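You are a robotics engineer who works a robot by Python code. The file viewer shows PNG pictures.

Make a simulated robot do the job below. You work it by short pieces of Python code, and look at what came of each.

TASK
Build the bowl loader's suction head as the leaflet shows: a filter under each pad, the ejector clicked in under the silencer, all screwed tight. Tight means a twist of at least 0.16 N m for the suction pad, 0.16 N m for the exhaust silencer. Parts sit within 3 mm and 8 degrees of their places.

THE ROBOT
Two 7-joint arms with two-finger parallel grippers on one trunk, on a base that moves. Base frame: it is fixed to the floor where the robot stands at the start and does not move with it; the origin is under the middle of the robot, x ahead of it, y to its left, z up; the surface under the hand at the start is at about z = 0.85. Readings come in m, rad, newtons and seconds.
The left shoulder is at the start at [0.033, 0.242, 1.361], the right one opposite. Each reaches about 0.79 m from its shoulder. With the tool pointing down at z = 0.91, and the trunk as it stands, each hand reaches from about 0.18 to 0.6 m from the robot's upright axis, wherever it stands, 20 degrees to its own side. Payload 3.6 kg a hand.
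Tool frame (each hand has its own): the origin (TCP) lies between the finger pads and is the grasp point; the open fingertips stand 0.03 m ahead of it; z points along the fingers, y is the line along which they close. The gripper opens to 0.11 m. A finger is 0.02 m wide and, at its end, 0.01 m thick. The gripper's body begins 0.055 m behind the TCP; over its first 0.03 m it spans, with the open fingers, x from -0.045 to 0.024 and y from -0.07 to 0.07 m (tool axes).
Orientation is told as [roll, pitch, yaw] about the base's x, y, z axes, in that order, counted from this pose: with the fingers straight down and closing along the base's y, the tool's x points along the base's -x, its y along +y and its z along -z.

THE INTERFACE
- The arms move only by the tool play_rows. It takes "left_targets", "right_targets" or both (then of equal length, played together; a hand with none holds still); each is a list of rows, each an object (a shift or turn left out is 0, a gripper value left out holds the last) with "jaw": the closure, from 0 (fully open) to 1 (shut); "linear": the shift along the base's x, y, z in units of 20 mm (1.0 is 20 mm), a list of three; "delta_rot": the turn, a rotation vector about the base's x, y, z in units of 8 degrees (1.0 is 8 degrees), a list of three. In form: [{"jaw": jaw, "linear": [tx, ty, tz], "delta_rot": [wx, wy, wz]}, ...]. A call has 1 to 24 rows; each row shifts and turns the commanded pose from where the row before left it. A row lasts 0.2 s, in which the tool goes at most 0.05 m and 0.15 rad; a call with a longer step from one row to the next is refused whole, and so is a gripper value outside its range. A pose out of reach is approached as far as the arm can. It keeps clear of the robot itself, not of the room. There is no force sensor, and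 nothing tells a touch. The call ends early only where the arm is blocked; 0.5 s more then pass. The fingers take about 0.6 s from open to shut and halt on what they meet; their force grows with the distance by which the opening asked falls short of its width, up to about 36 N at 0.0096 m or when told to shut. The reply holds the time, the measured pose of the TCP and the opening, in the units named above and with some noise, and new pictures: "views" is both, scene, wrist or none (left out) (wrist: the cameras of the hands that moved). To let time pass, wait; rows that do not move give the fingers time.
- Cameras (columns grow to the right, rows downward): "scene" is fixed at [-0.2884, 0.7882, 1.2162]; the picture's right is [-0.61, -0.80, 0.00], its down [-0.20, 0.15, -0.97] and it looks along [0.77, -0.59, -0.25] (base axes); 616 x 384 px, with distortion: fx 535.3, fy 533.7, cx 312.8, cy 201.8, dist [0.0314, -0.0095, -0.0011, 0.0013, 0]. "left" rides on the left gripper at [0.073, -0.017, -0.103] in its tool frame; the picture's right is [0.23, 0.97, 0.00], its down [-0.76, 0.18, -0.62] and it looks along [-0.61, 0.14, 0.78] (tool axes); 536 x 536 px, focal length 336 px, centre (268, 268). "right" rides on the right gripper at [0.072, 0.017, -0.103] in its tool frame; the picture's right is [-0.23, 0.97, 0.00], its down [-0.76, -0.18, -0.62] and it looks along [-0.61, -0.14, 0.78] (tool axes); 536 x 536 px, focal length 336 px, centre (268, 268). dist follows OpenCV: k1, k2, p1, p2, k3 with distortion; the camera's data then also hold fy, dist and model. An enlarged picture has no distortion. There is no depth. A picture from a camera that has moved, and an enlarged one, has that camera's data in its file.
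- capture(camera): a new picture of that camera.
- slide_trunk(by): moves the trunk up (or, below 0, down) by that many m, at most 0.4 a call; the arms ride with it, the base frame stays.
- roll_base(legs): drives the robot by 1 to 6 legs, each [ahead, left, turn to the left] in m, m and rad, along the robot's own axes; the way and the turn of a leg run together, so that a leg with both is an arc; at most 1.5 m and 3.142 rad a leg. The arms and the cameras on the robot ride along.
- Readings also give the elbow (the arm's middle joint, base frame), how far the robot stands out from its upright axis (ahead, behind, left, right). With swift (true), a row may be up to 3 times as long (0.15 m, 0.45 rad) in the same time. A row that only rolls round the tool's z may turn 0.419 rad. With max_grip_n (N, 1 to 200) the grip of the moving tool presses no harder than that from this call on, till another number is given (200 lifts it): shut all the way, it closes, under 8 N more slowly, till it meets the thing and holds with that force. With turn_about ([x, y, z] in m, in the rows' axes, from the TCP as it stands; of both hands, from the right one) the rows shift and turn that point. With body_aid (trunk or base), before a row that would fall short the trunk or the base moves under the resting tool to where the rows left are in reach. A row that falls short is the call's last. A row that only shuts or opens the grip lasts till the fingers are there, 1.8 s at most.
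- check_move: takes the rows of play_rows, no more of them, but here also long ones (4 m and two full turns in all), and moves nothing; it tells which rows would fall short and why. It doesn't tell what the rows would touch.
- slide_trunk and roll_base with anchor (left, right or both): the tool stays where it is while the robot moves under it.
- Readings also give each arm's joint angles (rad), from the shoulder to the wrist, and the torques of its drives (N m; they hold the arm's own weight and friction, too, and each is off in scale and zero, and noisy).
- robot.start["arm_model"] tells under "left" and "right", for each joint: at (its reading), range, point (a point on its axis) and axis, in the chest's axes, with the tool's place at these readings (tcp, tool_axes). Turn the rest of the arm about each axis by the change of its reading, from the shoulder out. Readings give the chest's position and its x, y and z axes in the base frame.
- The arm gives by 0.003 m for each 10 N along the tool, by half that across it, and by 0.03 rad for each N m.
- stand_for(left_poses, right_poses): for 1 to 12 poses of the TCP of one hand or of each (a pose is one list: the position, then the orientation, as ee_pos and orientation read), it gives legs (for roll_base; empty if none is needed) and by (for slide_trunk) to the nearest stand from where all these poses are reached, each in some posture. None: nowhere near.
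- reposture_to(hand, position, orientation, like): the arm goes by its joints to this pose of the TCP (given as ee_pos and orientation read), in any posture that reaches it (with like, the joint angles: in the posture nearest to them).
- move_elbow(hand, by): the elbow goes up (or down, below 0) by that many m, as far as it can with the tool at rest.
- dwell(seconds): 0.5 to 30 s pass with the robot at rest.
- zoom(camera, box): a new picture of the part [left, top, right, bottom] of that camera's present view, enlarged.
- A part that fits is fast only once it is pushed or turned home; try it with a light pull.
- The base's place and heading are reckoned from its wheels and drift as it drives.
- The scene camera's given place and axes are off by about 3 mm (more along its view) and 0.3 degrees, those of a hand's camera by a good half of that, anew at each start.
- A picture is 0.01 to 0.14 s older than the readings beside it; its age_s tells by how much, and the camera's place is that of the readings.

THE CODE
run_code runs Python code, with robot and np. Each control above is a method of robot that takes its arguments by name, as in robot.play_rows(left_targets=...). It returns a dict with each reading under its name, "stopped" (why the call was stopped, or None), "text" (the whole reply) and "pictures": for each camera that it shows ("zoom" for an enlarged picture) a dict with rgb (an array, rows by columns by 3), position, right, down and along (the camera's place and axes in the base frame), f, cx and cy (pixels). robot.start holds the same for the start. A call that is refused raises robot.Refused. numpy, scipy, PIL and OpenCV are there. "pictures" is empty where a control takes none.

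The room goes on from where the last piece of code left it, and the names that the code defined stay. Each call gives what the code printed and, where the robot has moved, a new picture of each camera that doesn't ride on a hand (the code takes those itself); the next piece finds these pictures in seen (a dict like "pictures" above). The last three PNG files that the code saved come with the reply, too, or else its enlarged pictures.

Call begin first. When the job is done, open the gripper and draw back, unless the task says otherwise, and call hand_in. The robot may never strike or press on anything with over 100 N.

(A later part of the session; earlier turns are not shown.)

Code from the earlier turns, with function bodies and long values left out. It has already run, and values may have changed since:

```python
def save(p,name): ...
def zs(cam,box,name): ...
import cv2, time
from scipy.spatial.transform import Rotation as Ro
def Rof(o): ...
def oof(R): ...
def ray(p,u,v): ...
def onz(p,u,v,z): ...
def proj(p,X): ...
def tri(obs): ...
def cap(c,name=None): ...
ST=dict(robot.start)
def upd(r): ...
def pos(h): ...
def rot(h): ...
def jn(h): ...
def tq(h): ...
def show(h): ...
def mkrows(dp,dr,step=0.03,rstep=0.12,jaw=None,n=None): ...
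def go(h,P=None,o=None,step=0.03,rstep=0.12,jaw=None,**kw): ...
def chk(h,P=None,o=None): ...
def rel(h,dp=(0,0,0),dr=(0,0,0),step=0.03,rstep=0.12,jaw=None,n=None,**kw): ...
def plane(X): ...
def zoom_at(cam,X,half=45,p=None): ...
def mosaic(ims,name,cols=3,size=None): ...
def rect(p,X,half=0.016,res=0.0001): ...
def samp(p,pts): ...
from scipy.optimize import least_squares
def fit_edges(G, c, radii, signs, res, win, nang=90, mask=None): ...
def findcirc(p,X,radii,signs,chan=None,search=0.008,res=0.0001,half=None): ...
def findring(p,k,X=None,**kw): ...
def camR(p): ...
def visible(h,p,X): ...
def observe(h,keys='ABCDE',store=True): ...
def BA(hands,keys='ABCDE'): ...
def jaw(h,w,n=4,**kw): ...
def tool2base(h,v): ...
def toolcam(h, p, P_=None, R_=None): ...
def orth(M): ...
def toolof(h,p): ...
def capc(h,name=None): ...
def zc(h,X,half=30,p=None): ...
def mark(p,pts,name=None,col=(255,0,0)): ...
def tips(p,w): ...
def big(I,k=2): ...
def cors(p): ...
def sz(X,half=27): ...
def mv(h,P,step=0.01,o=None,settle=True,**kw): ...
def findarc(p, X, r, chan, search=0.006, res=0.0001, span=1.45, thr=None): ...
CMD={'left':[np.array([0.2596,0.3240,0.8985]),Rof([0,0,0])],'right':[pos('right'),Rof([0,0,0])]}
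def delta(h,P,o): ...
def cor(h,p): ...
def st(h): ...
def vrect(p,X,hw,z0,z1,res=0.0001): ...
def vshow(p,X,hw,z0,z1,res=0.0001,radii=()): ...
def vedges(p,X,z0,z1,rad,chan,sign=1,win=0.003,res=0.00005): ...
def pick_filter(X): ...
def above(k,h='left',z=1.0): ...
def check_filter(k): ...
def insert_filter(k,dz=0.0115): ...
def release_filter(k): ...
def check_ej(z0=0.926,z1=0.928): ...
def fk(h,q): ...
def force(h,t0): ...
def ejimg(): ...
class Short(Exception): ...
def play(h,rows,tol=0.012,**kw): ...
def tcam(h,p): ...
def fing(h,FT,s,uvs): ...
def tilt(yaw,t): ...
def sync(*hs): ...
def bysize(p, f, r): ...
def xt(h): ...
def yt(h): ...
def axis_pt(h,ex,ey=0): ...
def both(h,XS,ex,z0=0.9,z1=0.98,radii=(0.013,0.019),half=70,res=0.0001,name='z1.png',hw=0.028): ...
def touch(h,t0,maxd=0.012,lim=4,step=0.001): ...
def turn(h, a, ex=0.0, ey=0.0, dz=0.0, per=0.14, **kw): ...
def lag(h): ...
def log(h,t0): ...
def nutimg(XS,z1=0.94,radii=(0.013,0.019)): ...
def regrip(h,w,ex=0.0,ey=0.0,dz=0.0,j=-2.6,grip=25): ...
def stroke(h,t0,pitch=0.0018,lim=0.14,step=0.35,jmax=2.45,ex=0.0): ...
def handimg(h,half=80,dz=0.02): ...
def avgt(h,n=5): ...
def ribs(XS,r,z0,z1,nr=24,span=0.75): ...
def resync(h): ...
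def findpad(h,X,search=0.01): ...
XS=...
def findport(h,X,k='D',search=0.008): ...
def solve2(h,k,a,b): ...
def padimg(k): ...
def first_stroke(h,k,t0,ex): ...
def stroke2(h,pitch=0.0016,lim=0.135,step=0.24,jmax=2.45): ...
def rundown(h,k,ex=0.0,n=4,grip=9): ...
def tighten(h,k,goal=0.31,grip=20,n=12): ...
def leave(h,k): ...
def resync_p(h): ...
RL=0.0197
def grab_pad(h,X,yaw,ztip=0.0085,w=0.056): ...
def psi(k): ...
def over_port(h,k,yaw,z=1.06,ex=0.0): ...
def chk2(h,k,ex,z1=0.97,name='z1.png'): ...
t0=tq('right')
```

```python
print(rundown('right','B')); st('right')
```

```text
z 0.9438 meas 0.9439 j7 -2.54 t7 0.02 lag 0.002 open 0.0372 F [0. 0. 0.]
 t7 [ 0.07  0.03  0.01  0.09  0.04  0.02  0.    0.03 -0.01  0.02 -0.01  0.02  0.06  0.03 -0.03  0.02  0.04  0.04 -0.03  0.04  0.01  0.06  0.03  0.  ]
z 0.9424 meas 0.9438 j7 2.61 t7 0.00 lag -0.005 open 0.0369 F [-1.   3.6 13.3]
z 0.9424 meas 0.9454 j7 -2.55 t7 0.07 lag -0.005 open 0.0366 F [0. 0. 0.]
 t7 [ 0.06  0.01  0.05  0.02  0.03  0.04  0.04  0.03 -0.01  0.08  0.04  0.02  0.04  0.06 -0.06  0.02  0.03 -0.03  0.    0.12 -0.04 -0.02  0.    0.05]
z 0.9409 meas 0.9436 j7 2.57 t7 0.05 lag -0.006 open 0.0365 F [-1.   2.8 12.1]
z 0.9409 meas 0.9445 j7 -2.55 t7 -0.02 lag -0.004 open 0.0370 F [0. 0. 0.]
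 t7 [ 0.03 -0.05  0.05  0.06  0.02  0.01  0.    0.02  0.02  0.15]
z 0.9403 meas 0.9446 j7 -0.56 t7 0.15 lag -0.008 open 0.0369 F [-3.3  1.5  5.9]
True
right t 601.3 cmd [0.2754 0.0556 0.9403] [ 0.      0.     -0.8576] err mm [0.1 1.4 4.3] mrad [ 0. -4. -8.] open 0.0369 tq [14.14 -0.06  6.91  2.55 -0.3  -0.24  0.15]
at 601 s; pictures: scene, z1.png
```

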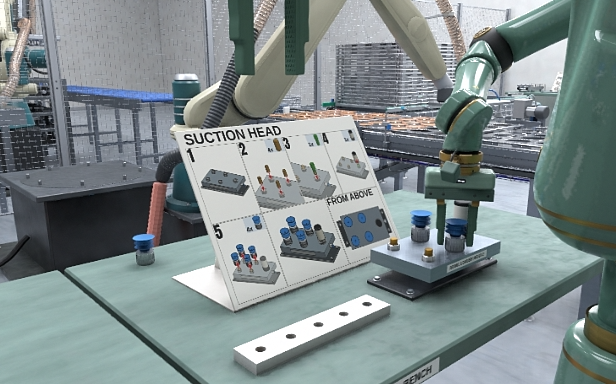

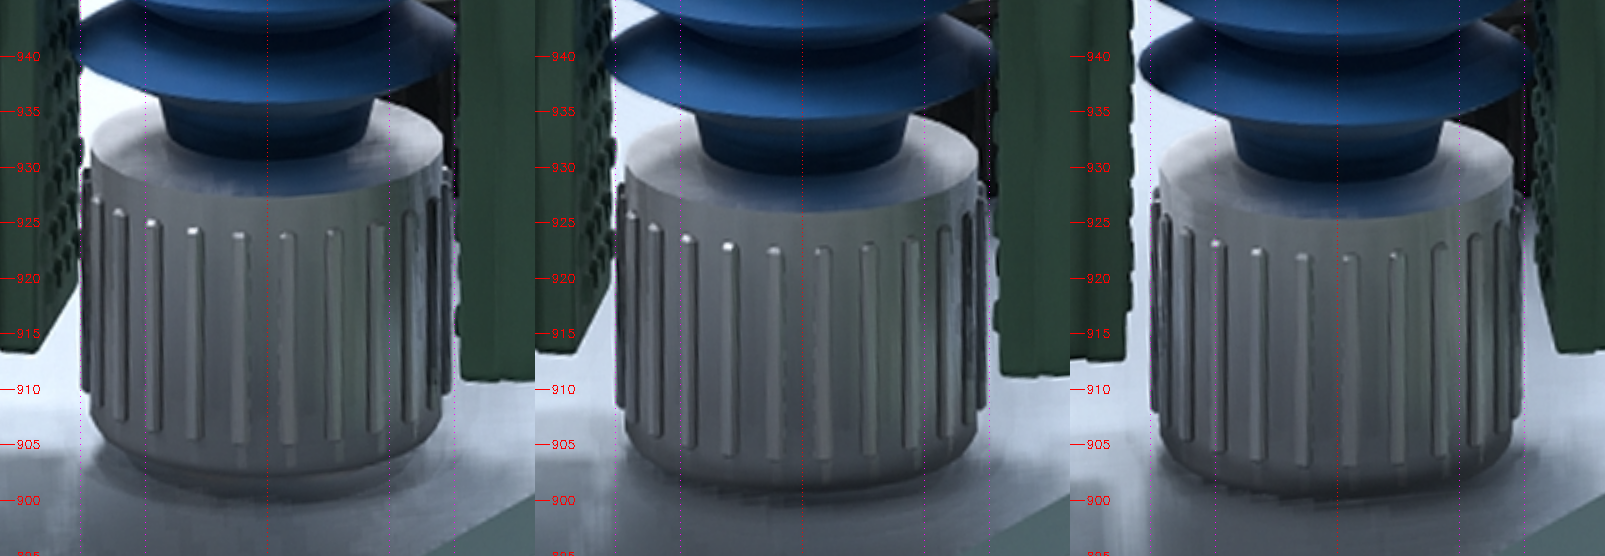

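```python
tighten('right','B')
```

```text
0 t7 0.163 sd 0.039 turned 0.043 total 0.043 lag -0.009 0.0364
1 t7 0.170 sd 0.016 turned 0.035 total 0.078 lag -0.004 0.0364
2 t7 0.180 sd 0.012 turned 0.035 total 0.113 lag -0.001 0.0364
3 t7 0.203 sd 0.019 turned 0.037 total 0.150 lag 0.003 0.0364
4 t7 0.253 sd 0.016 turned 0.042 total 0.192 lag 0.001 0.0364
5 t7 0.235 sd 0.038 turned 0.046 total 0.238 lag -0.005 0.0364
6 t7 0.272 sd 0.029 turned 0.034 total 0.273 lag 0.001 0.0364
7 t7 0.232 sd 0.033 turned 0.045 total 0.318 lag -0.003 0.0364
8 t7 0.722 sd 0.018 turned 0.004 total 0.321 lag 0.011 0.0363
at 625 s; pictures: scene, z1.png
```

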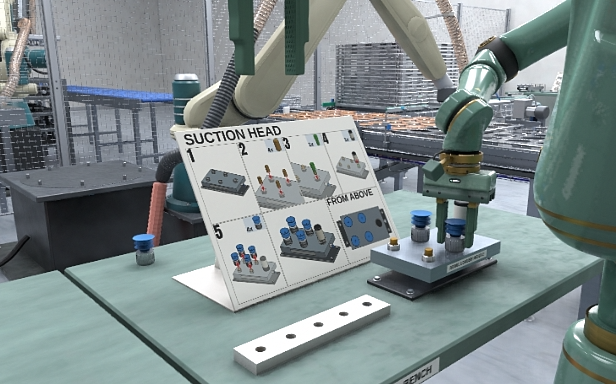

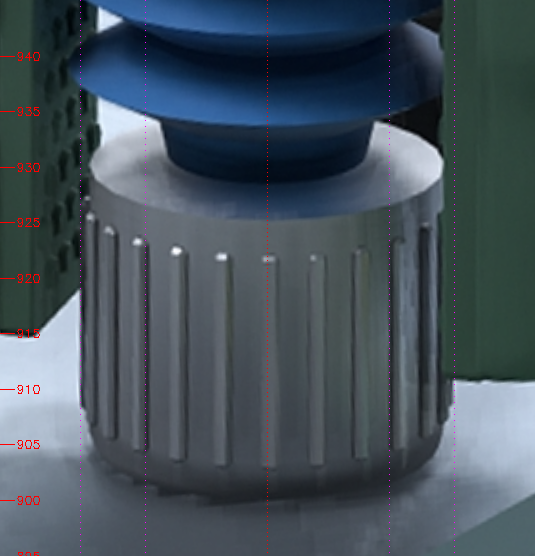

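```python
leave('right','B'); resync_p('right')
go('right',[0.42,-0.12,1.12],[0,0,-0.3]); st('right')
LF=np.array([[0.432,0.018,0.85],[0.384,0.431,0.85],[0.533,0.458,1.126],[0.579,0.031,1.120]])
uu,vv=np.meshgrid(np.linspace(0,1,44),np.linspace(0,1,32))
LP=((1-vv)[...,None]*((1-uu)[...,None]*LF[0]+uu[...,None]*LF[1])+vv[...,None]*((1-uu)[...,None]*LF[3]+uu[...,None]*LF[2])).reshape(-1,3)
def fkb(h,q,C,c):
    m=robot.start['arm_model'][h]; R=np.eye(3); t=np.zeros(3); pt=[]
    for i in range(7):
        a=R@np.array(m['axis'][i]); a/=np.linalg.norm(a); p_=R@np.array(m['point'][i])+t; pt.append(C@p_+c)
        Ri=cv2.Rodrigues(a*(q[i]-m['at'][i]))[0]; R=Ri@R; t=Ri@(t-p_)+p_
    return C@(R@np.array(m['tcp'])+t)+c, C@R@np.array(m['tool_axes']).T, pt
def chest(bx,by,th,dz=0):
    Rz=Ro.from_euler('z',th).as_matrix(); return Rz@np.array(robot.start['chest axes']).T, np.array([bx,by,dz])+Rz@np.array([0.0173,0,1.363])
def segd(a,b):
    d=b-a; t=np.clip((LP-a)@d/(d@d),0,1); return np.linalg.norm(LP-a-t[:,None]*d,axis=1).min()
def clear(pt,tcp): return np.array([segd(pt[1],pt[3]),segd(pt[3],pt[5]),segd(pt[5],tcp)])
def clearnow(h):
    tcp,_,pt=fkb(h,jn(h),np.array(ST['chest axes']).T,np.array(ST['chest position'])); return clear(pt,tcp)
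def iks(h,P_,C,c,n=25,seed=0):
    m=robot.start['arm_model'][h]; lo,hi=np.array(m['range']).T; rg=np.random.default_rng(seed); out=[]
    q0=np.array([1.5,1.0,-2.0,1.2,-1.7,1.2]) if h=='right' else np.array([1.0,1.0,-1.0,1.4,1.7,-1.8])
    for i in range(n):
        x0=np.clip(q0+rg.normal(0,0.5,6),lo[:6]+.06,hi[:6]-.06)
        def f(x):
            t,R,_=fkb(h,np.r_[x,0],C,c); return np.r_[t-P_,0.3*(R[:,2]-[0,0,-1])]
        s=least_squares(f,x0,bounds=(lo[:6]+.05,hi[:6]-.05),max_nfev=40)
        if s.cost<1e-7:
            t,R,pt=fkb(h,np.r_[s.x,0],C,c); out.append((clear(pt,t),s.x,pt[3],oof(R)[2]))
    return out
t_=time.time()
for bx,by,th in [(0,0,1.1),(0,0,1.4),(0.02,-0.1,1.1),(0.02,-0.1,1.4),(0.02,-0.1,1.65)]:
    o=iks('right',np.array([0.683,0.117,0.897]),*chest(bx,by,th),n=12); o.sort(key=lambda a:-a[0].min())
    print(bx,by,th,len(o))
    for a in o[:1]+o[len(o)//2:len(o)//2+1]+o[-1:]: print('   ',np.round(a[0],3),np.round(a[1],2),np.round(a[2],3),round(a[3],2))
print(time.time()-t_)
```

```text
ribs -0.003326447528561161 -0.005312816071177859
right t 628.3 cmd [0.2754 0.0556 1.0653] [ 0.      0.     -1.2176] err mm [0.2 0.4 6.4] mrad [ -1.  -3. -13.] open 0.0556 tq [14.18  0.19  6.13  1.15  0.01 -0.2  -0.06]
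resync [0.5 1.2 7.5]
right t 630.4 cmd [ 0.42 -0.12  1.12] [ 0.   0.  -0.3] err mm [-0.5 -0.3 -3.7] mrad [ -0.  -0. -11.] open 0.0556 tq [12.87 -1.02  6.03  0.34 -0.09 -0.1   0.02]
0 0 1.1 12
    [0.19  0.069 0.118] [ 1.41  0.91 -2.51  0.93 -1.01  0.78] [ 0.532 -0.009  1.299] -2.54
    [0.177 0.061 0.118] [ 1.16  1.02 -1.92  0.93 -1.55  0.99] [ 0.531 -0.045  1.272] -2.46
    [0.168 0.051 0.118] [ 0.91  1.03 -1.45  0.93 -1.87  1.15] [ 0.524 -0.064  1.247] -2.49
0 0 1.4 12
    [0.206 0.08  0.118] [ 1.4   1.39 -2.51  1.18 -1.08  0.63] [0.555 0.01  1.324] -2.47
    [0.202 0.079 0.118] [ 1.16  1.42 -2.19  1.18 -1.23  0.69] [ 0.555 -0.002  1.318] -2.42
    [0.19  0.073 0.118] [ 0.19  1.43 -1.01  1.18 -1.55  0.85] [ 0.55  -0.032  1.297] -2.38
0.02 -0.1 1.1 12
    [0.173 0.055 0.118] [ 1.3   0.65 -2.4   0.61 -1.02  0.98] [ 0.517 -0.04   1.264] -2.56
    [0.165 0.046 0.118] [ 1.1   0.73 -1.68  0.61 -1.74  1.18] [ 0.518 -0.067  1.237] -2.51
    [0.161 0.039 0.118] [ 1.    0.73 -1.36  0.61 -2.02  1.28] [ 0.513 -0.074  1.223] -2.54
0.02 -0.1 1.4 12
    [0.198 0.079 0.118] [ 1.38  1.17 -2.45  1.06 -1.11  0.73] [ 0.563 -0.024  1.31 ] -2.34
    [0.192 0.076 0.118] [ 1.15  1.24 -2.04  1.06 -1.4   0.85] [ 0.565 -0.047  1.295] -2.28
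    [0.18  0.066 0.118] [ 0.58  1.24 -1.16  1.06 -1.83  1.08] [ 0.56 -0.08  1.26] -2.3
0.02 -0.1 1.65 12
    [0.211 0.084 0.118] [ 1.33  1.5  -2.51  1.18 -0.94  0.58] [0.565 0.011 1.329] -2.43
    [0.208 0.083 0.118] [ 0.8   1.53 -1.92  1.18 -1.05  0.62] [0.566 0.002 1.325] -2.38
    [0.153 0.02  0.118] [ 2.75  2.35 -2.51  1.18 -2.73  1.63] [ 0.496 -0.09   1.164] -2.71
2.4879636764526367
at 630 s; pictures: scene, 1163_zoom.png, 1165_zoom.png
```

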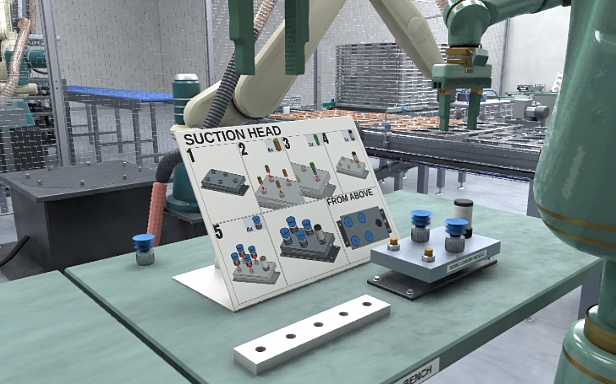

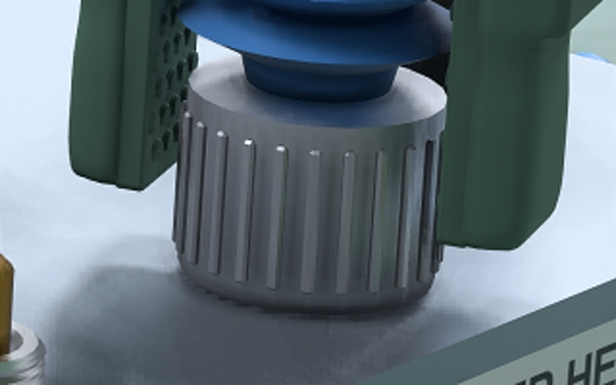

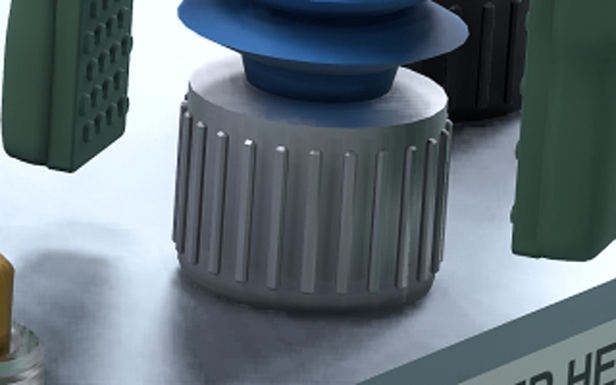

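```python
CMD['right']=[(CMD['right'][0]+pos('right'))/2,rot('right')]
go('right',[0.42,-0.35,1.2],[0,0,-2.0]); go('right',[0.42,-0.52,1.23],[0,0,-4.2]); st('right'); show('right'); print(ST['right_elbow'])
r=upd(robot.roll_base(legs=[[0,0,0.56],[0,0,0.56]])); print(r['text']); sync()
print(clearnow('right')); p=capc('right','z1.png')
```

```text
right t 638.2 cmd [ 0.42 -0.52  1.23] [0.     0.     2.0832] err mm [0.1 0.  0.7] mrad [-1. -2. -0.] open 0.0556 tq [ 3.67 -3.49  6.78  0.46  0.   -0.28  0.01]
right t 638.2 pos [ 0.4201 -0.52    1.2307] ori [-0.001  0.002  2.083] open 0.0556 q [ 1.854  1.901 -1.553  1.723 -2.466  2.313  0.351] tq [ 3.67 -3.49  6.78  0.46  0.   -0.28  0.01]
[0.1375, -0.5292, 1.3492]
t: 641.7
left_ee_pos: [-0.4012, 0.3574, 1.2405]
left_orientation: [0.004, 0.001, 1.037]
left_opening: 0.0404
left_joint angles: [0.681, 1.74, -0.513, 2.133, 2.405, -1.977, 0.726]
left_joint torques: [5.52, 8.5, 7.41, -0.94, -0.01, -0.12, 0.03]
left_elbow: [-0.5404, 0.1071, 1.4097]
right_ee_pos: [0.6532, 0.1417, 1.2303]
right_orientation: [0.001, 0.003, -3.093]
right_opening: 0.0556
right_joint angles: [1.855, 1.901, -1.555, 1.723, -2.466, 2.311, 0.351]
right_joint torques: [3.36, -2.77, 6.79, 0.48, 0.01, -0.26, -0.05]
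right_elbow: [0.5365, -0.1121, 1.3461]
trunk travel left (down, up): [-0.479, 0.284]
robot x, y, heading: [-0.0017, -0.0013, 1.436]
stands out: [0.356, 0.323, 0.62, 0.728]
chest position: [0.0022, 0.0128, 1.3653]
chest axes: [[0.1376, 0.9899, -0.035], [-0.9905, 0.1377, 0.0002], [0.005, 0.0346, 0.9994]]
[0.2725 0.2582 0.1383]
at 642 s; pictures: scene, z1.png
```

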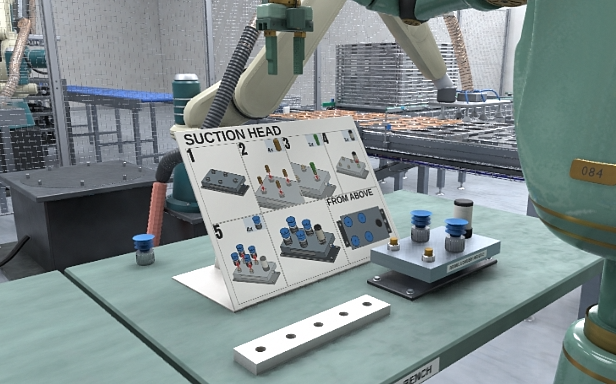

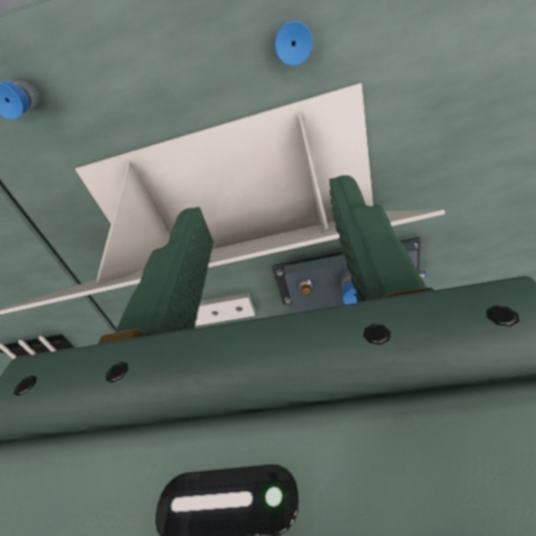

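```python
print('corner',onz(p,444,211,1.12),'foot',onz(p,362,83,0.852),'pad',onz(p,294,43,0.903),'padL',onz(p,8,100,0.903))
X4=onz(p,294,43,0.903)
go('right',[X4[0],X4[1],1.2],[0,0,-np.pi]); go('right',[X4[0],X4[1],1.05],step=0.02); st('right'); show('right'); print(clearnow('right'),ST['right_elbow'])
f1=findpad('right',X4,0.012)
go('right',[f1['C'][0],f1['C'][1],0.98],step=0.012); show('right'); print(clearnow('right'),ST['right_elbow'])
save(sz([0.6,0.06,1.17],70),'z2.png'); capc('right','z1.png')
chk('right',[f1['C'][0],f1['C'][1],0.9])
```

```text
corner [0.5877 0.0255 1.12  ] foot [0.6244 0.025  0.852 ] pad [0.6869 0.107  0.903 ] padL [0.6923 0.4438 0.903 ]
right t 645.1 cmd [0.6869 0.107  1.05  ] [ 0.      0.     -3.1416] err mm [ 0.2  0.1 -1. ] mrad [-2. -4.  3.] open 0.0556 tq [ 1.23 -7.21  7.1   1.19 -0.2  -0.2   0.01]
right t 645.1 pos [0.6871 0.1071 1.049 ] ori [ 0.002  0.004 -3.139] open 0.0556 q [ 2.142  2.002 -2.227  1.541 -2.297  1.686  0.548] tq [ 1.23 -7.21  7.1   1.19 -0.2  -0.2   0.01]
[0.2402 0.1458 0.1138] [0.5235, -0.1245, 1.2936]
pad [0.6858 0.1076 0.903 ] 0.01989389972571494 1.0
right t 646.7 pos [0.6858 0.108  0.9798] ori [ 0.002  0.004 -3.137] open 0.0556 q [ 2.344  1.995 -2.567  1.412 -2.243  1.466  0.609] tq [ 1.65 -9.7   6.52  1.36 -0.17 -0.14  0.03]
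[0.2148 0.0997 0.1145] [0.5225, -0.1098, 1.2709]
every row is in reach
at 647 s; pictures: scene, z2.png, z1.png
```

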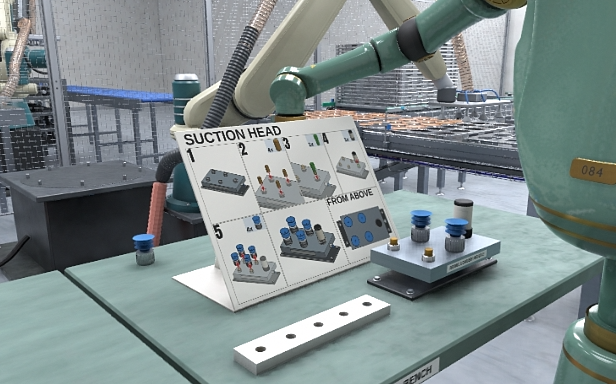

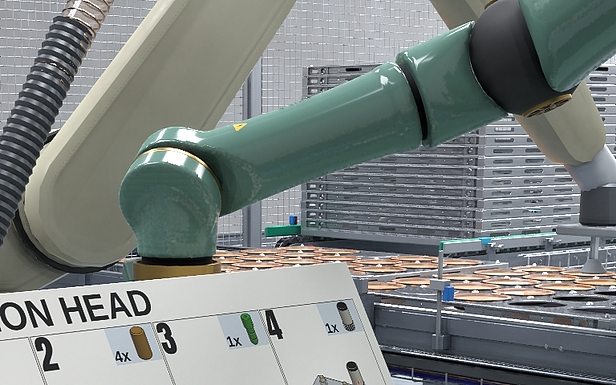

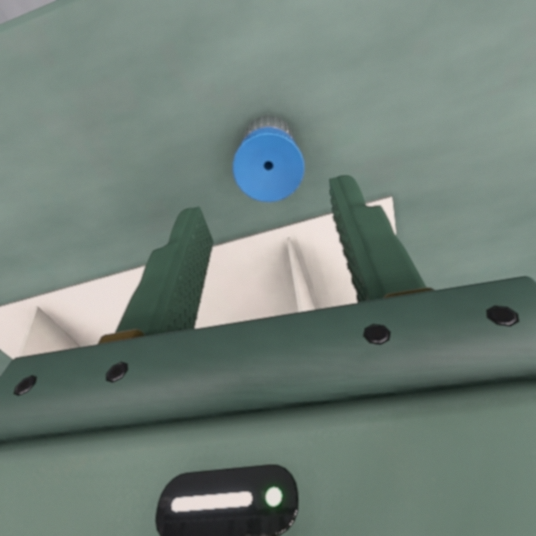

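```python
go('right',[f1['C'][0],f1['C'][1],1.02],step=0.012)
r=upd(robot.move_elbow(hand='right',by=0.08)); print(r['text']); print(clearnow('right'))
C_,c_=np.array(ST['chest axes']).T,np.array(ST['chest position'])
for zt in (1.02,0.90):
    o=iks('right',np.array([0.686,0.1076,zt]),C_,c_,n=16); o.sort(key=lambda a:-a[0].min())
    for a in o[::3]: print(zt,np.round(a[0],3),np.round(a[1],2),np.round(a[2],3),round(a[3],2))
```

```text
t: 649.7
left_ee_pos: [-0.4019, 0.3582, 1.2389]
left_orientation: [0.003, 0.001, 1.035]
left_opening: 0.0404
left_joint angles: [0.693, 1.733, -0.536, 2.133, 2.393, -1.972, 0.724]
left_joint torques: [6.77, 10.38, 8.26, -0.79, -0.14, -0.02, -0.07]
left_elbow: [-0.5403, 0.1067, 1.412]
right_ee_pos: [0.6861, 0.1058, 1.0195]
right_orientation: [0.002, 0.004, -3.137]
right_opening: 0.0556
right_joint angles: [1.566, 1.824, -2.075, 1.487, -1.847, 1.211, 0.742]
right_joint torques: [2.43, 0.46, 7.15, -0.75, -0.05, -0.3, -0.05]
right_elbow: [0.5417, -0.0976, 1.356]
trunk travel left (down, up): [-0.482, 0.281]
robot x, y, heading: [-0.0017, -0.0013, 1.435]
stands out: [0.356, 0.323, 0.62, 0.766]
chest position: [0.0026, 0.0119, 1.3685]
chest axes: [[0.1387, 0.9897, -0.034], [-0.9903, 0.1388, 0.0], [0.0047, 0.0337, 0.9994]]
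[0.2716 0.143  0.1153]
1.02 [0.289 0.145 0.115] [ 0.97  1.78 -1.66  1.49 -1.62  1.03] [ 0.549 -0.076  1.387] -2.37
1.02 [0.287 0.145 0.115] [ 1.05  1.78 -1.71  1.49 -1.65  1.06] [ 0.548 -0.079  1.384] -2.37
1.02 [0.302 0.145 0.115] [ 0.43  1.79 -1.26  1.49 -1.42  0.89] [ 0.551 -0.053  1.41 ] -2.37
1.02 [0.274 0.144 0.115] [ 1.48  1.81 -2.01  1.49 -1.81  1.18] [ 0.544 -0.094  1.362] -2.39
1.02 [0.269 0.143 0.115] [ 1.62  1.83 -2.11  1.49 -1.87  1.23] [ 0.542 -0.1    1.352] -2.4
1.02 [0.255 0.139 0.115] [ 1.9   1.88 -2.26  1.49 -2.02  1.36] [ 0.536 -0.11   1.328] -2.45
0.9 [0.212 0.084 0.119] [ 1.36  1.42 -2.51  1.17 -1.01  0.61] [0.556 0.011 1.33 ] -2.52
0.9 [0.211 0.083 0.119] [ 1.33  1.43 -2.48  1.17 -1.03  0.61] [0.556 0.009 1.329] -2.52
0.9 [0.209 0.083 0.119] [ 1.19  1.45 -2.28  1.17 -1.11  0.64] [0.555 0.002 1.326] -2.49
0.9 [0.206 0.081 0.119] [ 0.86  1.47 -1.89  1.17 -1.23  0.69] [ 0.555 -0.008  1.321] -2.45
0.9 [0.205 0.081 0.119] [ 0.79  1.47 -1.81  1.17 -1.25  0.7 ] [ 0.554 -0.01   1.32 ] -2.45
0.9 [0.2   0.078 0.119] [ 0.15  1.46 -1.06  1.17 -1.42  0.77] [ 0.552 -0.024  1.31 ] -2.42
at 650 s; pictures: scene
```

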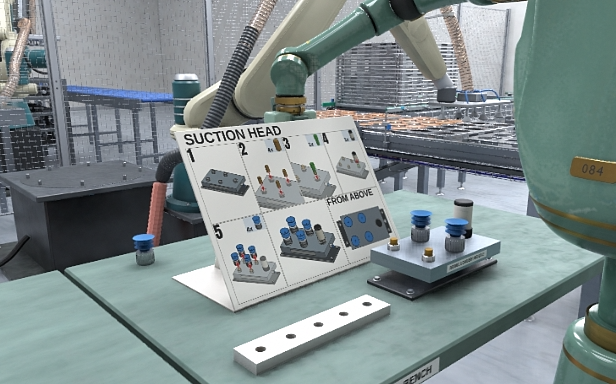

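```python
r=upd(robot.move_elbow(hand='right',by=0.035)); show('right'); print(ST['right_elbow'],clearnow('right'))
for zt in (0.99,0.965,0.945):
    go('right',[f1['C'][0],f1['C'][1],zt],step=0.008); print(zt,jn('right'),ST['right_elbow'],clearnow('right'))
st('right')
f=findpad('right',f1['C'],0.006); C=bysize(f['z'],f,RL); print(C)
go('right',[C[0],C[1],0.925],step=0.006); print(jn('right'),ST['right_elbow'],clearnow('right'))
save(sz([0.6,0.06,1.15],50),'z2.png'); capc('right','z1.png')
```

```text
right t 651.1 pos [0.6862 0.106  1.0194] ori [ 0.002  0.004 -3.137] open 0.0556 q [ 1.026  1.766 -1.717  1.473 -1.628  1.025  0.775] tq [ 3.91  9.78  5.31 -1.21 -0.11 -0.15  0.03]
[0.5458, -0.0761, 1.3875] [0.2891 0.144  0.1147]
0.99 [ 1.038  1.717 -1.789  1.431 -1.587  0.953  0.787] [0.5507, -0.062, 1.3694] [0.2704 0.1267 0.1145]
0.965 [ 1.028  1.677 -1.834  1.389 -1.531  0.89   0.782] [0.5555, -0.0543, 1.3585] [0.2538 0.1126 0.1138]
0.945 [ 1.002  1.625 -1.873  1.339 -1.461  0.824  0.773] [0.5539, -0.04, 1.3491] [0.2405 0.102  0.1132]
right t 655.1 cmd [0.6858 0.1076 0.945 ] [ 0.      0.     -3.1416] err mm [-0.7 -0.9 -1.3] mrad [-2. -2.  5.] open 0.0556 tq [ 4.33 10.15  4.58 -1.52 -0.17 -0.21  0.06]
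pad [0.6867 0.1077 0.903 ] 0.019683908689058744 1.0
[0.6866 0.1077 0.9029]
[ 0.969  1.569 -1.902  1.283 -1.382  0.764  0.754] [0.5551, -0.0261, 1.3362] [0.2262 0.0926 0.1131]
at 656 s; pictures: scene, z2.png, z1.png
```

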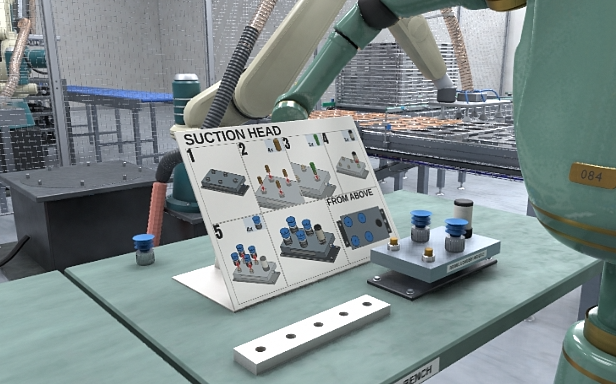

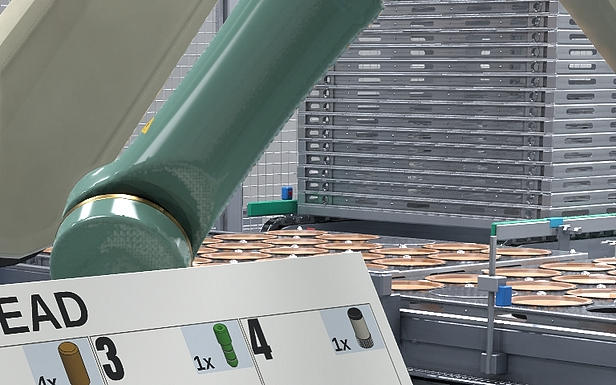

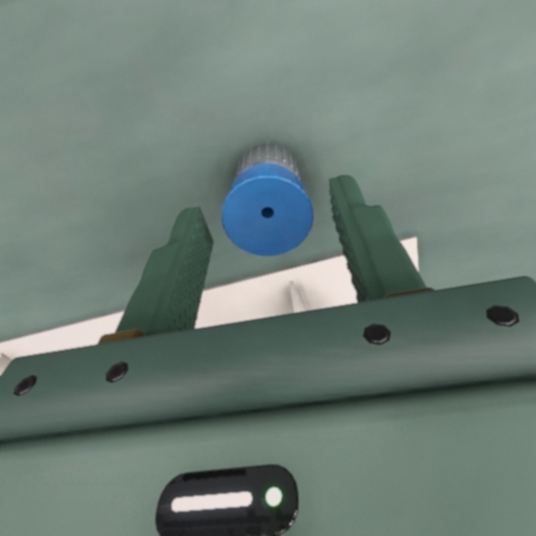

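```python
def grab_low(h,C,ztip=0.0085):
    go(h,[C[0],C[1],C[2]+0.010],step=0.006); print(clearnow(h))
    f=findpad(h,C,0.004); assert f['q']>0.7; C=bysize(f['z'],f,RL); print('by size',C); assert abs(C[2]-0.903)<0.006
    go(h,[C[0],C[1],C[2]-0.053+ztip+0.03],step=0.005); st(h); print(clearnow(h))
    f=findpad(h,C,0.004); C2=bysize(f['z'],f,RL); print('by size',C2,'off',CMD[h][1].T@(C2-CMD[h][0]))
    if f['q']>0.8 and 0.0005<np.linalg.norm((C2-CMD[h][0])[:2])<0.003: rel(h,np.r_[(C2-CMD[h][0])[:2],0])
    h0=handimg(h,115,0.005)
    play(h,[{'jaw':1.0}],max_grip_n=10); play(h,[{'jaw':1.0},{}],max_grip_n=20); st(h); assert 0.035<ST[h+'_opening']<0.040
    rel(h,[0,0,0.02],step=0.005)
    mosaic([h0,handimg(h,115,0.005)],'z3.png')
grab_low('right',C)
for zt in (0.95,1.0,1.1,1.23):
    go('right',[C[0],C[1],zt],step=0.015); print(zt,jn('right'),ST['right_elbow'],clearnow('right'))
st('right'); save(sz(CMD['right'][0],30),'z1.png')
```

```text
[0.2166 0.0875 0.1151]
pad [0.6873 0.1062 0.9029] 0.019404702405940683 1.0
by size [0.6862 0.1064 0.9012]
right t 658.7 cmd [0.6862 0.1064 0.8867] [ 0.      0.     -3.1416] err mm [-1.   1.4 -0.3] mrad [ 0. -4.  5.] open 0.0556 tq [ 4.23 11.39  2.63 -2.11 -0.01 -0.24  0.02]
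[0.1951 0.0729 0.1204]
pad [0.6861 0.1076 0.9012] 0.020109086446340487 0.7666666666666667
by size [0.6875 0.1072 0.903 ] off [ 0.0013 -0.0008 -0.0163]
right t 661.1 cmd [0.6862 0.1064 0.8867] [ 0.      0.     -3.1416] err mm [-0.9  1.2 -0.4] mrad [-2. -2.  3.] open 0.0364 tq [ 5.4  10.69  2.85 -2.33 -0.14 -0.08 -0.03]
0.95 [ 0.974  1.634 -1.831  1.349 -1.478  0.841  0.78 ] [0.5534, -0.0425, 1.3494] [0.2432 0.1044 0.1134]
1.0 [ 1.059  1.759 -1.756  1.47  -1.628  1.014  0.78 ] [0.5512, -0.0719, 1.3708] [0.2744 0.1313 0.1129]
1.1 [ 1.021  1.93  -1.457  1.6   -1.749  1.337  0.691] [0.5325, -0.1095, 1.4095] [0.321  0.206  0.1145]
1.23 [ 0.948  2.046 -1.084  1.609 -1.831  1.744  0.513] [0.5169, -0.1257, 1.4483] [0.3559 0.3141 0.1591]
right t 668.7 cmd [0.6866 0.1077 1.23  ] [ 0.      0.     -3.1416] err mm [-0.4 -0.3 -0.7] mrad [-2. -2.  3.] open 0.0364 tq [ 1.31  9.93  6.93 -2.07 -0.08 -0.15 -0.02]
at 669 s; pictures: scene, z3.png, z1.png
```

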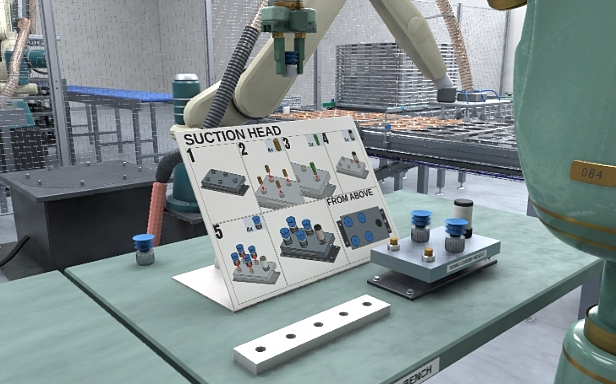

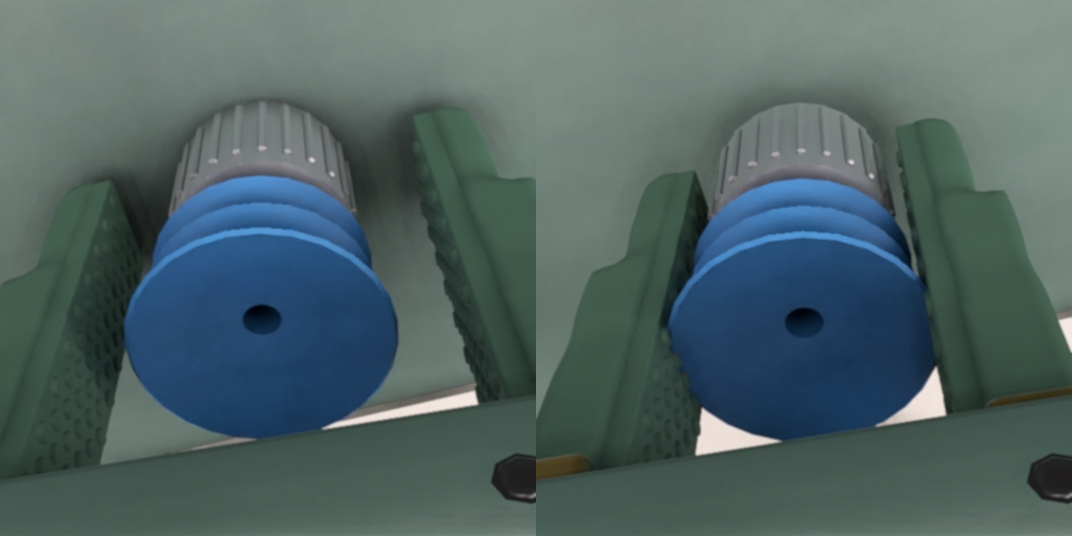

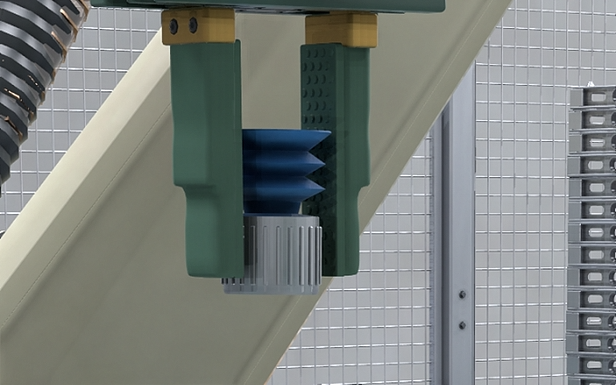

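```python
r=upd(robot.roll_base(legs=[[0,0,-1.04]])); print(ST['robot x, y, heading'],r['stopped']); sync(); st('right'); show('right')
y0=ST['right_orientation'][2]; y0=y0-2*np.pi if y0>0.5 else y0; print(y0)
go('right',[0.42,-0.35,1.18],[0,0,-2.2]); go('right',[0.42,-0.15,1.12],[0,0,-0.4]); show('right')
go('right',[0.36,0.05,1.09],[0,0,0.4]); st('right'); show('right'); print(psi('C'))
chk('right',[XS['C'][0],XS['C'][1],0.94],[0,0,psi('C')])
```

```text
[-0.0011, -0.0038, 0.399] None
right t 671.6 cmd [ 0.4428 -0.5342  1.2294] [0.001 0.002 2.109] err mm [0. 0. 0.] mrad [0. 0. 0.] open 0.0364 tq [ 1.36  9.96  7.09 -1.41 -0.12 -0.27 -0.02]
right t 671.6 pos [ 0.4428 -0.5342  1.2294] ori [0.001 0.002 2.109] open 0.0364 q [ 0.949  2.044 -1.086  1.609 -1.829  1.742  0.513] tq [ 1.36  9.96  7.09 -1.41 -0.12 -0.27 -0.02]
-4.174185307179586
right t 679.0 pos [ 0.4217 -0.1496  1.12  ] ori [ 0.005  0.    -0.402] open 0.0364 q [ 0.894  1.204 -0.955  2.269 -2.485  2.051 -2.056] tq [ 9.61  6.7   6.26  1.08  0.03 -0.27  0.06]
right t 681.2 cmd [0.36 0.05 1.09] [0.  0.  0.4] err mm [-1.1 -3.5  0.2] mrad [3. 7. 4.] open 0.0364 tq [14.39  1.01  6.94  1.71 -0.03 -0.22 -0.02]
right t 681.2 pos [0.3589 0.0465 1.0902] ori [0.005 0.005 0.404] open 0.0364 q [ 1.243  0.552 -1.454  2.058 -2.545  2.011 -2.34 ] tq [14.39  1.01  6.94  1.71 -0.03 -0.22 -0.02]
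0.773074294362793
every row is in reach
at 681 s; pictures: scene
```

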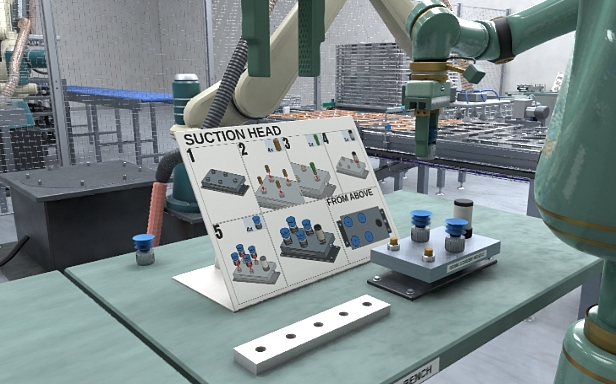

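```python
print(ST['right_elbow']); upd(robot.move_elbow(hand='right',by=0.07)); print(ST['right_elbow'],jn('right'))
CMD['right'][1]=Ro.from_rotvec([0.002,0.003,0.002]).as_matrix()@CMD['right'][1]
s,z=over_port('right','C',psi('C')); print(clearnow('right'))
```

```text
[0.4226, -0.2374, 1.2666]
[0.4344, -0.2223, 1.3449] [ 1.557  0.534 -1.806  2.056 -2.217  1.625 -2.089]
right t 683.6 cmd [0.3437 0.1383 1.06  ] [0.     0.     0.7731] err mm [ 0.2 -0.2 -1.1] mrad [ 4. -6.  1.] open 0.0364 tq [15.65  0.67  7.25  0.64 -0.16 -0.23  0.08]
right t 683.6 pos [0.3439 0.1381 1.0589] ori [-0.001 -0.007  0.774] open 0.0364 q [ 1.524  0.22  -1.852  1.765 -2.169  1.539 -2.393] tq [15.65  0.67  7.25  0.64 -0.16 -0.23  0.08]
filter [0.3421 0.1381 0.9238] 0.006396788810833077 1.0 ring [0.3419 0.1385 0.915 ] [0.0081 0.01  ] 0.7944444444444444
right t 685.5 cmd [0.342  0.1383 0.98  ] [0.     0.     0.7731] err mm [-0.6 -1.1 -0.5] mrad [ 3. -3. -0.] open 0.0364 tq [17.    0.2   6.54  1.68 -0.06 -0.12  0.03]
[0.2777 0.2218 0.1299]
at 686 s; pictures: scene, z2.png, z1.png
```

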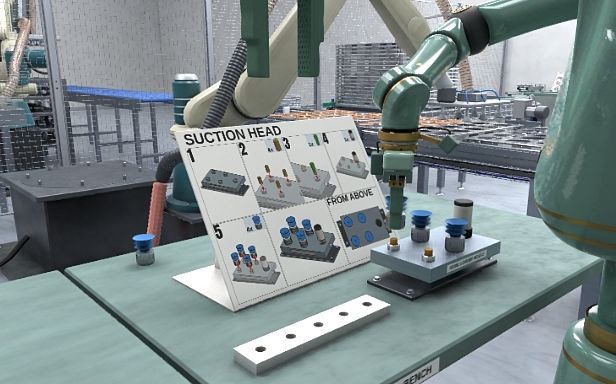

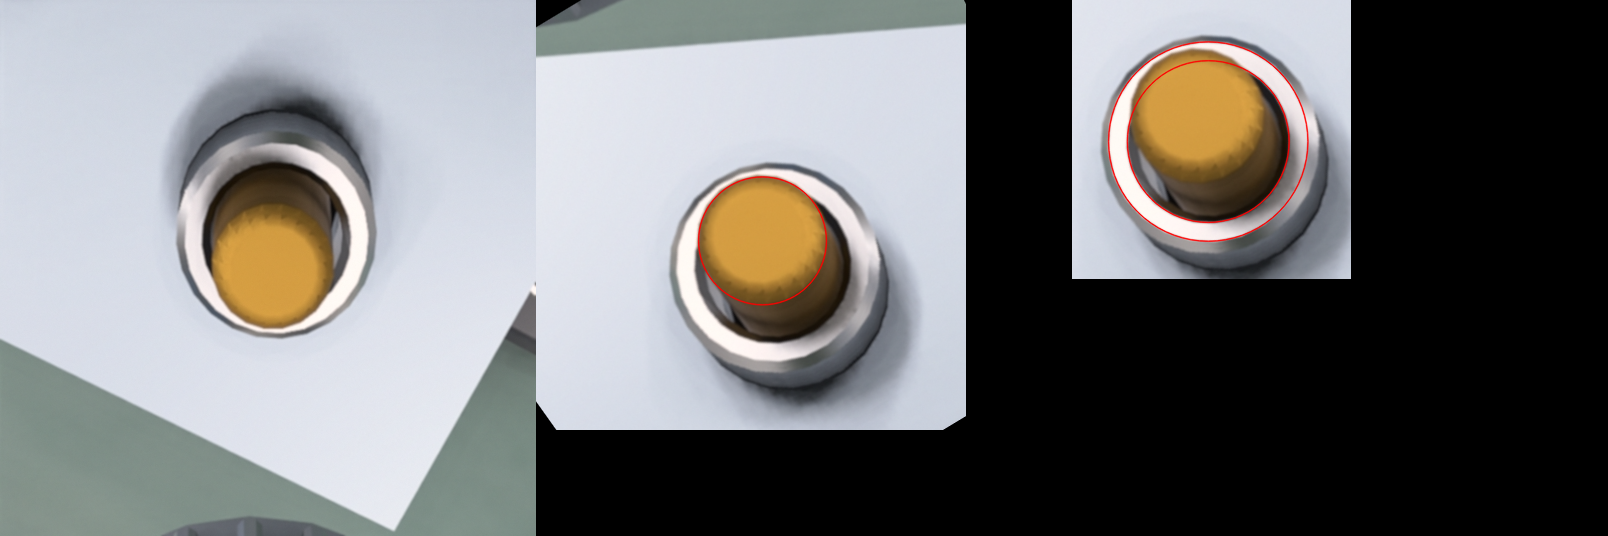

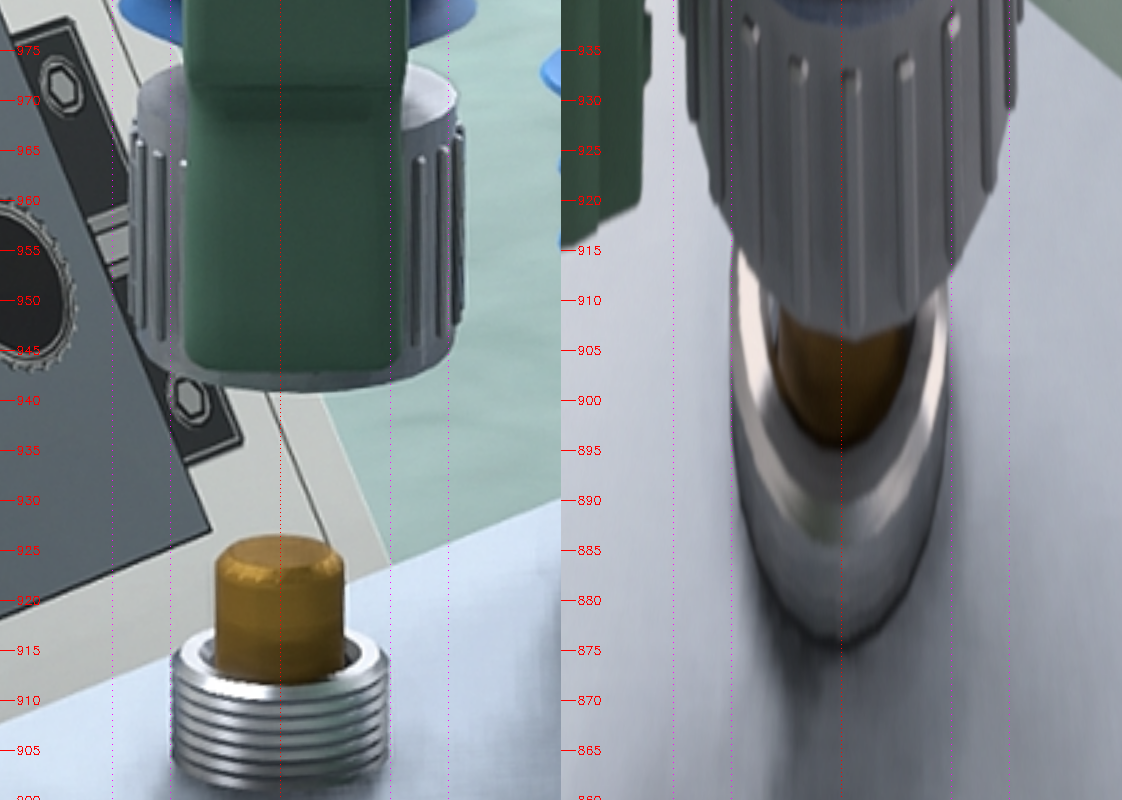

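```python
rel('right',solve2('right','C',-1.45,-1.15)); rel('right',[0,0,-0.012],step=0.003); t0=tq('right'); st('right')
s,z=chk2('right','C',0.0003)
```

```text
shift mm [0.4533 1.6118]
right t 687.0 cmd [0.3425 0.1399 0.968 ] [0.     0.     0.7731] err mm [ 1.6 -0.5 -0.2] mrad [ 3. -3. -0.] open 0.0364 tq [16.26 -1.23  6.27  1.28 -0.15 -0.18  0.02]
at 687 s; pictures: scene, z1.png
```

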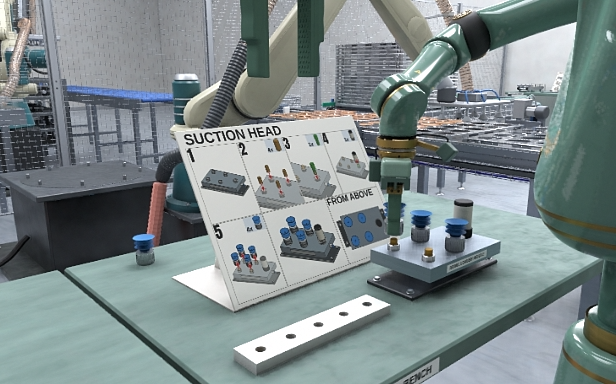

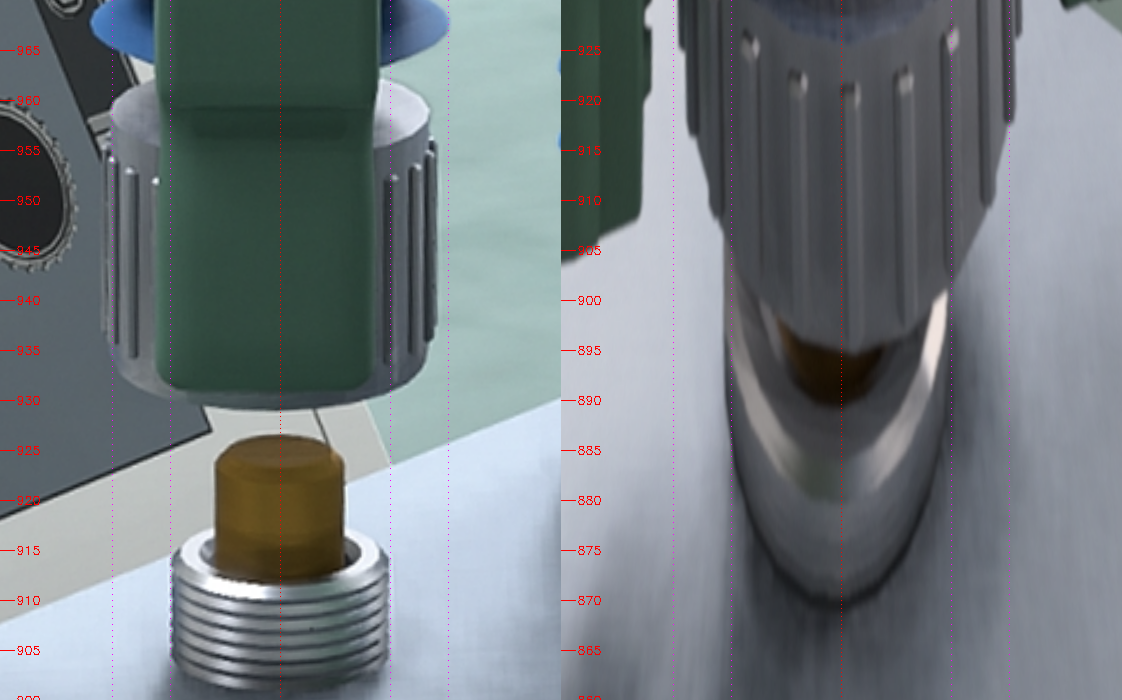

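```python
rel('right',solve2('right','C',0.9,-1.3)); rel('right',[0,0,-0.004],step=0.002); t0=tq('right'); st('right')
s,z=chk2('right','C',0.0003)
```

```text
shift mm [-1.7269  0.4812]
right t 688.6 cmd [0.3407 0.1404 0.964 ] [0.     0.     0.7731] err mm [ 0.3 -0.9  0.8] mrad [ 3. -3. -0.] open 0.0364 tq [16.06 -1.23  6.74  0.85 -0.07 -0.26 -0.09]
at 689 s; pictures: scene, z1.png
```

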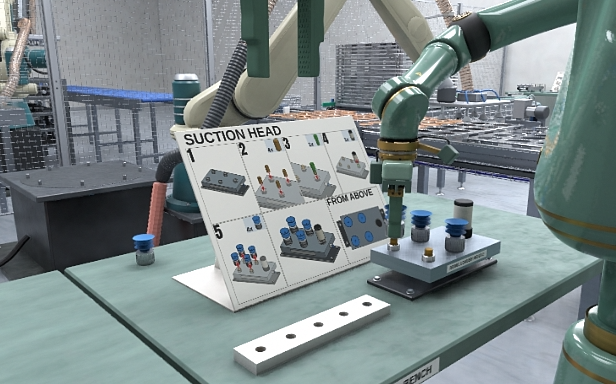

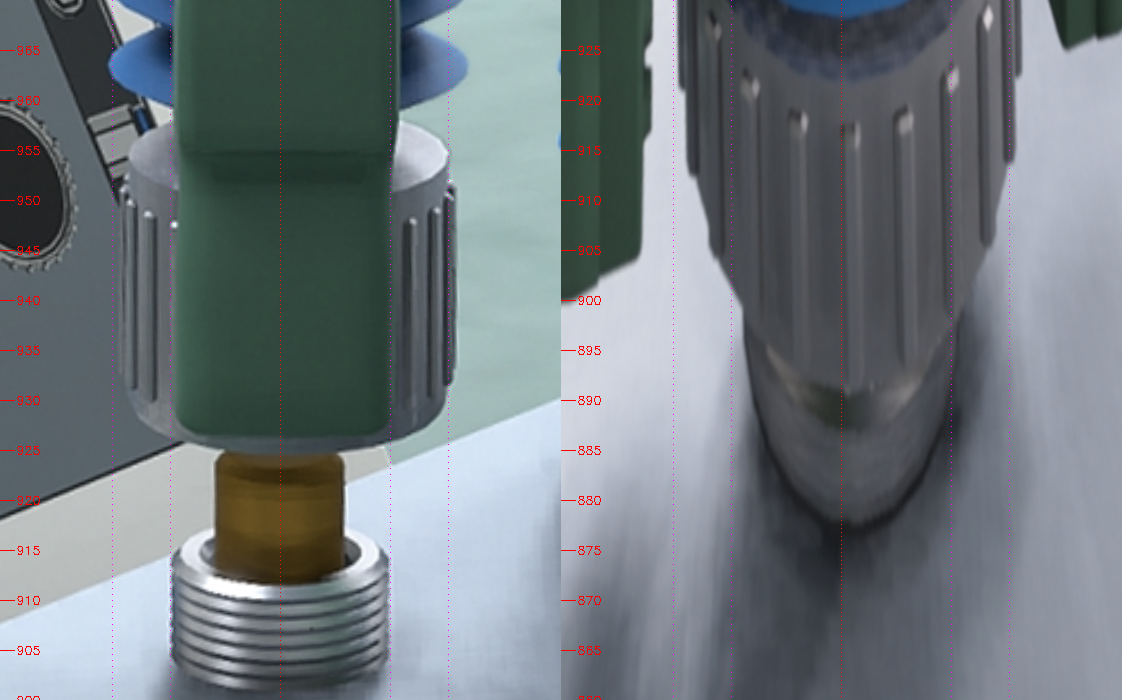

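```python
rel('right',solve2('right','C',-0.4,0.1)); rel('right',[0,0,-0.011],step=0.002); log('right',t0); t0=tq('right')
s,z=chk2('right','C',0.0003,0.96,'z2.png')
touch('right',t0,lim=3.5,maxd=0.013); s,z=chk2('right','C',0.0003,0.96)
```

```text
shift mm [0.4245 0.1376]
z 0.9530 meas 0.9530 j7 -2.38 t7 0.01 lag -0.000 open 0.0364 F [-0.6 -0.3 -0.7]
0.952 0.9526 [ 0.1 -0.4  0.4]
0.951 0.9512 [ 0.1  0.2 -0.9]
0.95 0.9506 [ 0.2  0.4 -0.3]
0.949 0.9498 [-0.   0.1 -0.6]
0.948 0.9473 [ 0.2 -1.1  1.9]
0.947 0.9471 [ 0.3 -0.4 -0.9]
0.946 0.9456 [ 0.7 -0.7 -0.1]
0.945 0.9452 [ 0.4 -1.3  0.5]
0.944 0.9451 [ 0.2 -1.5  0. ]
0.943 0.944 [-0.3  0.9 -1.3]
0.942 0.9439 [ 0.6  1.3 -5.2]
at 696 s; pictures: scene, z2.png, z1.png
```

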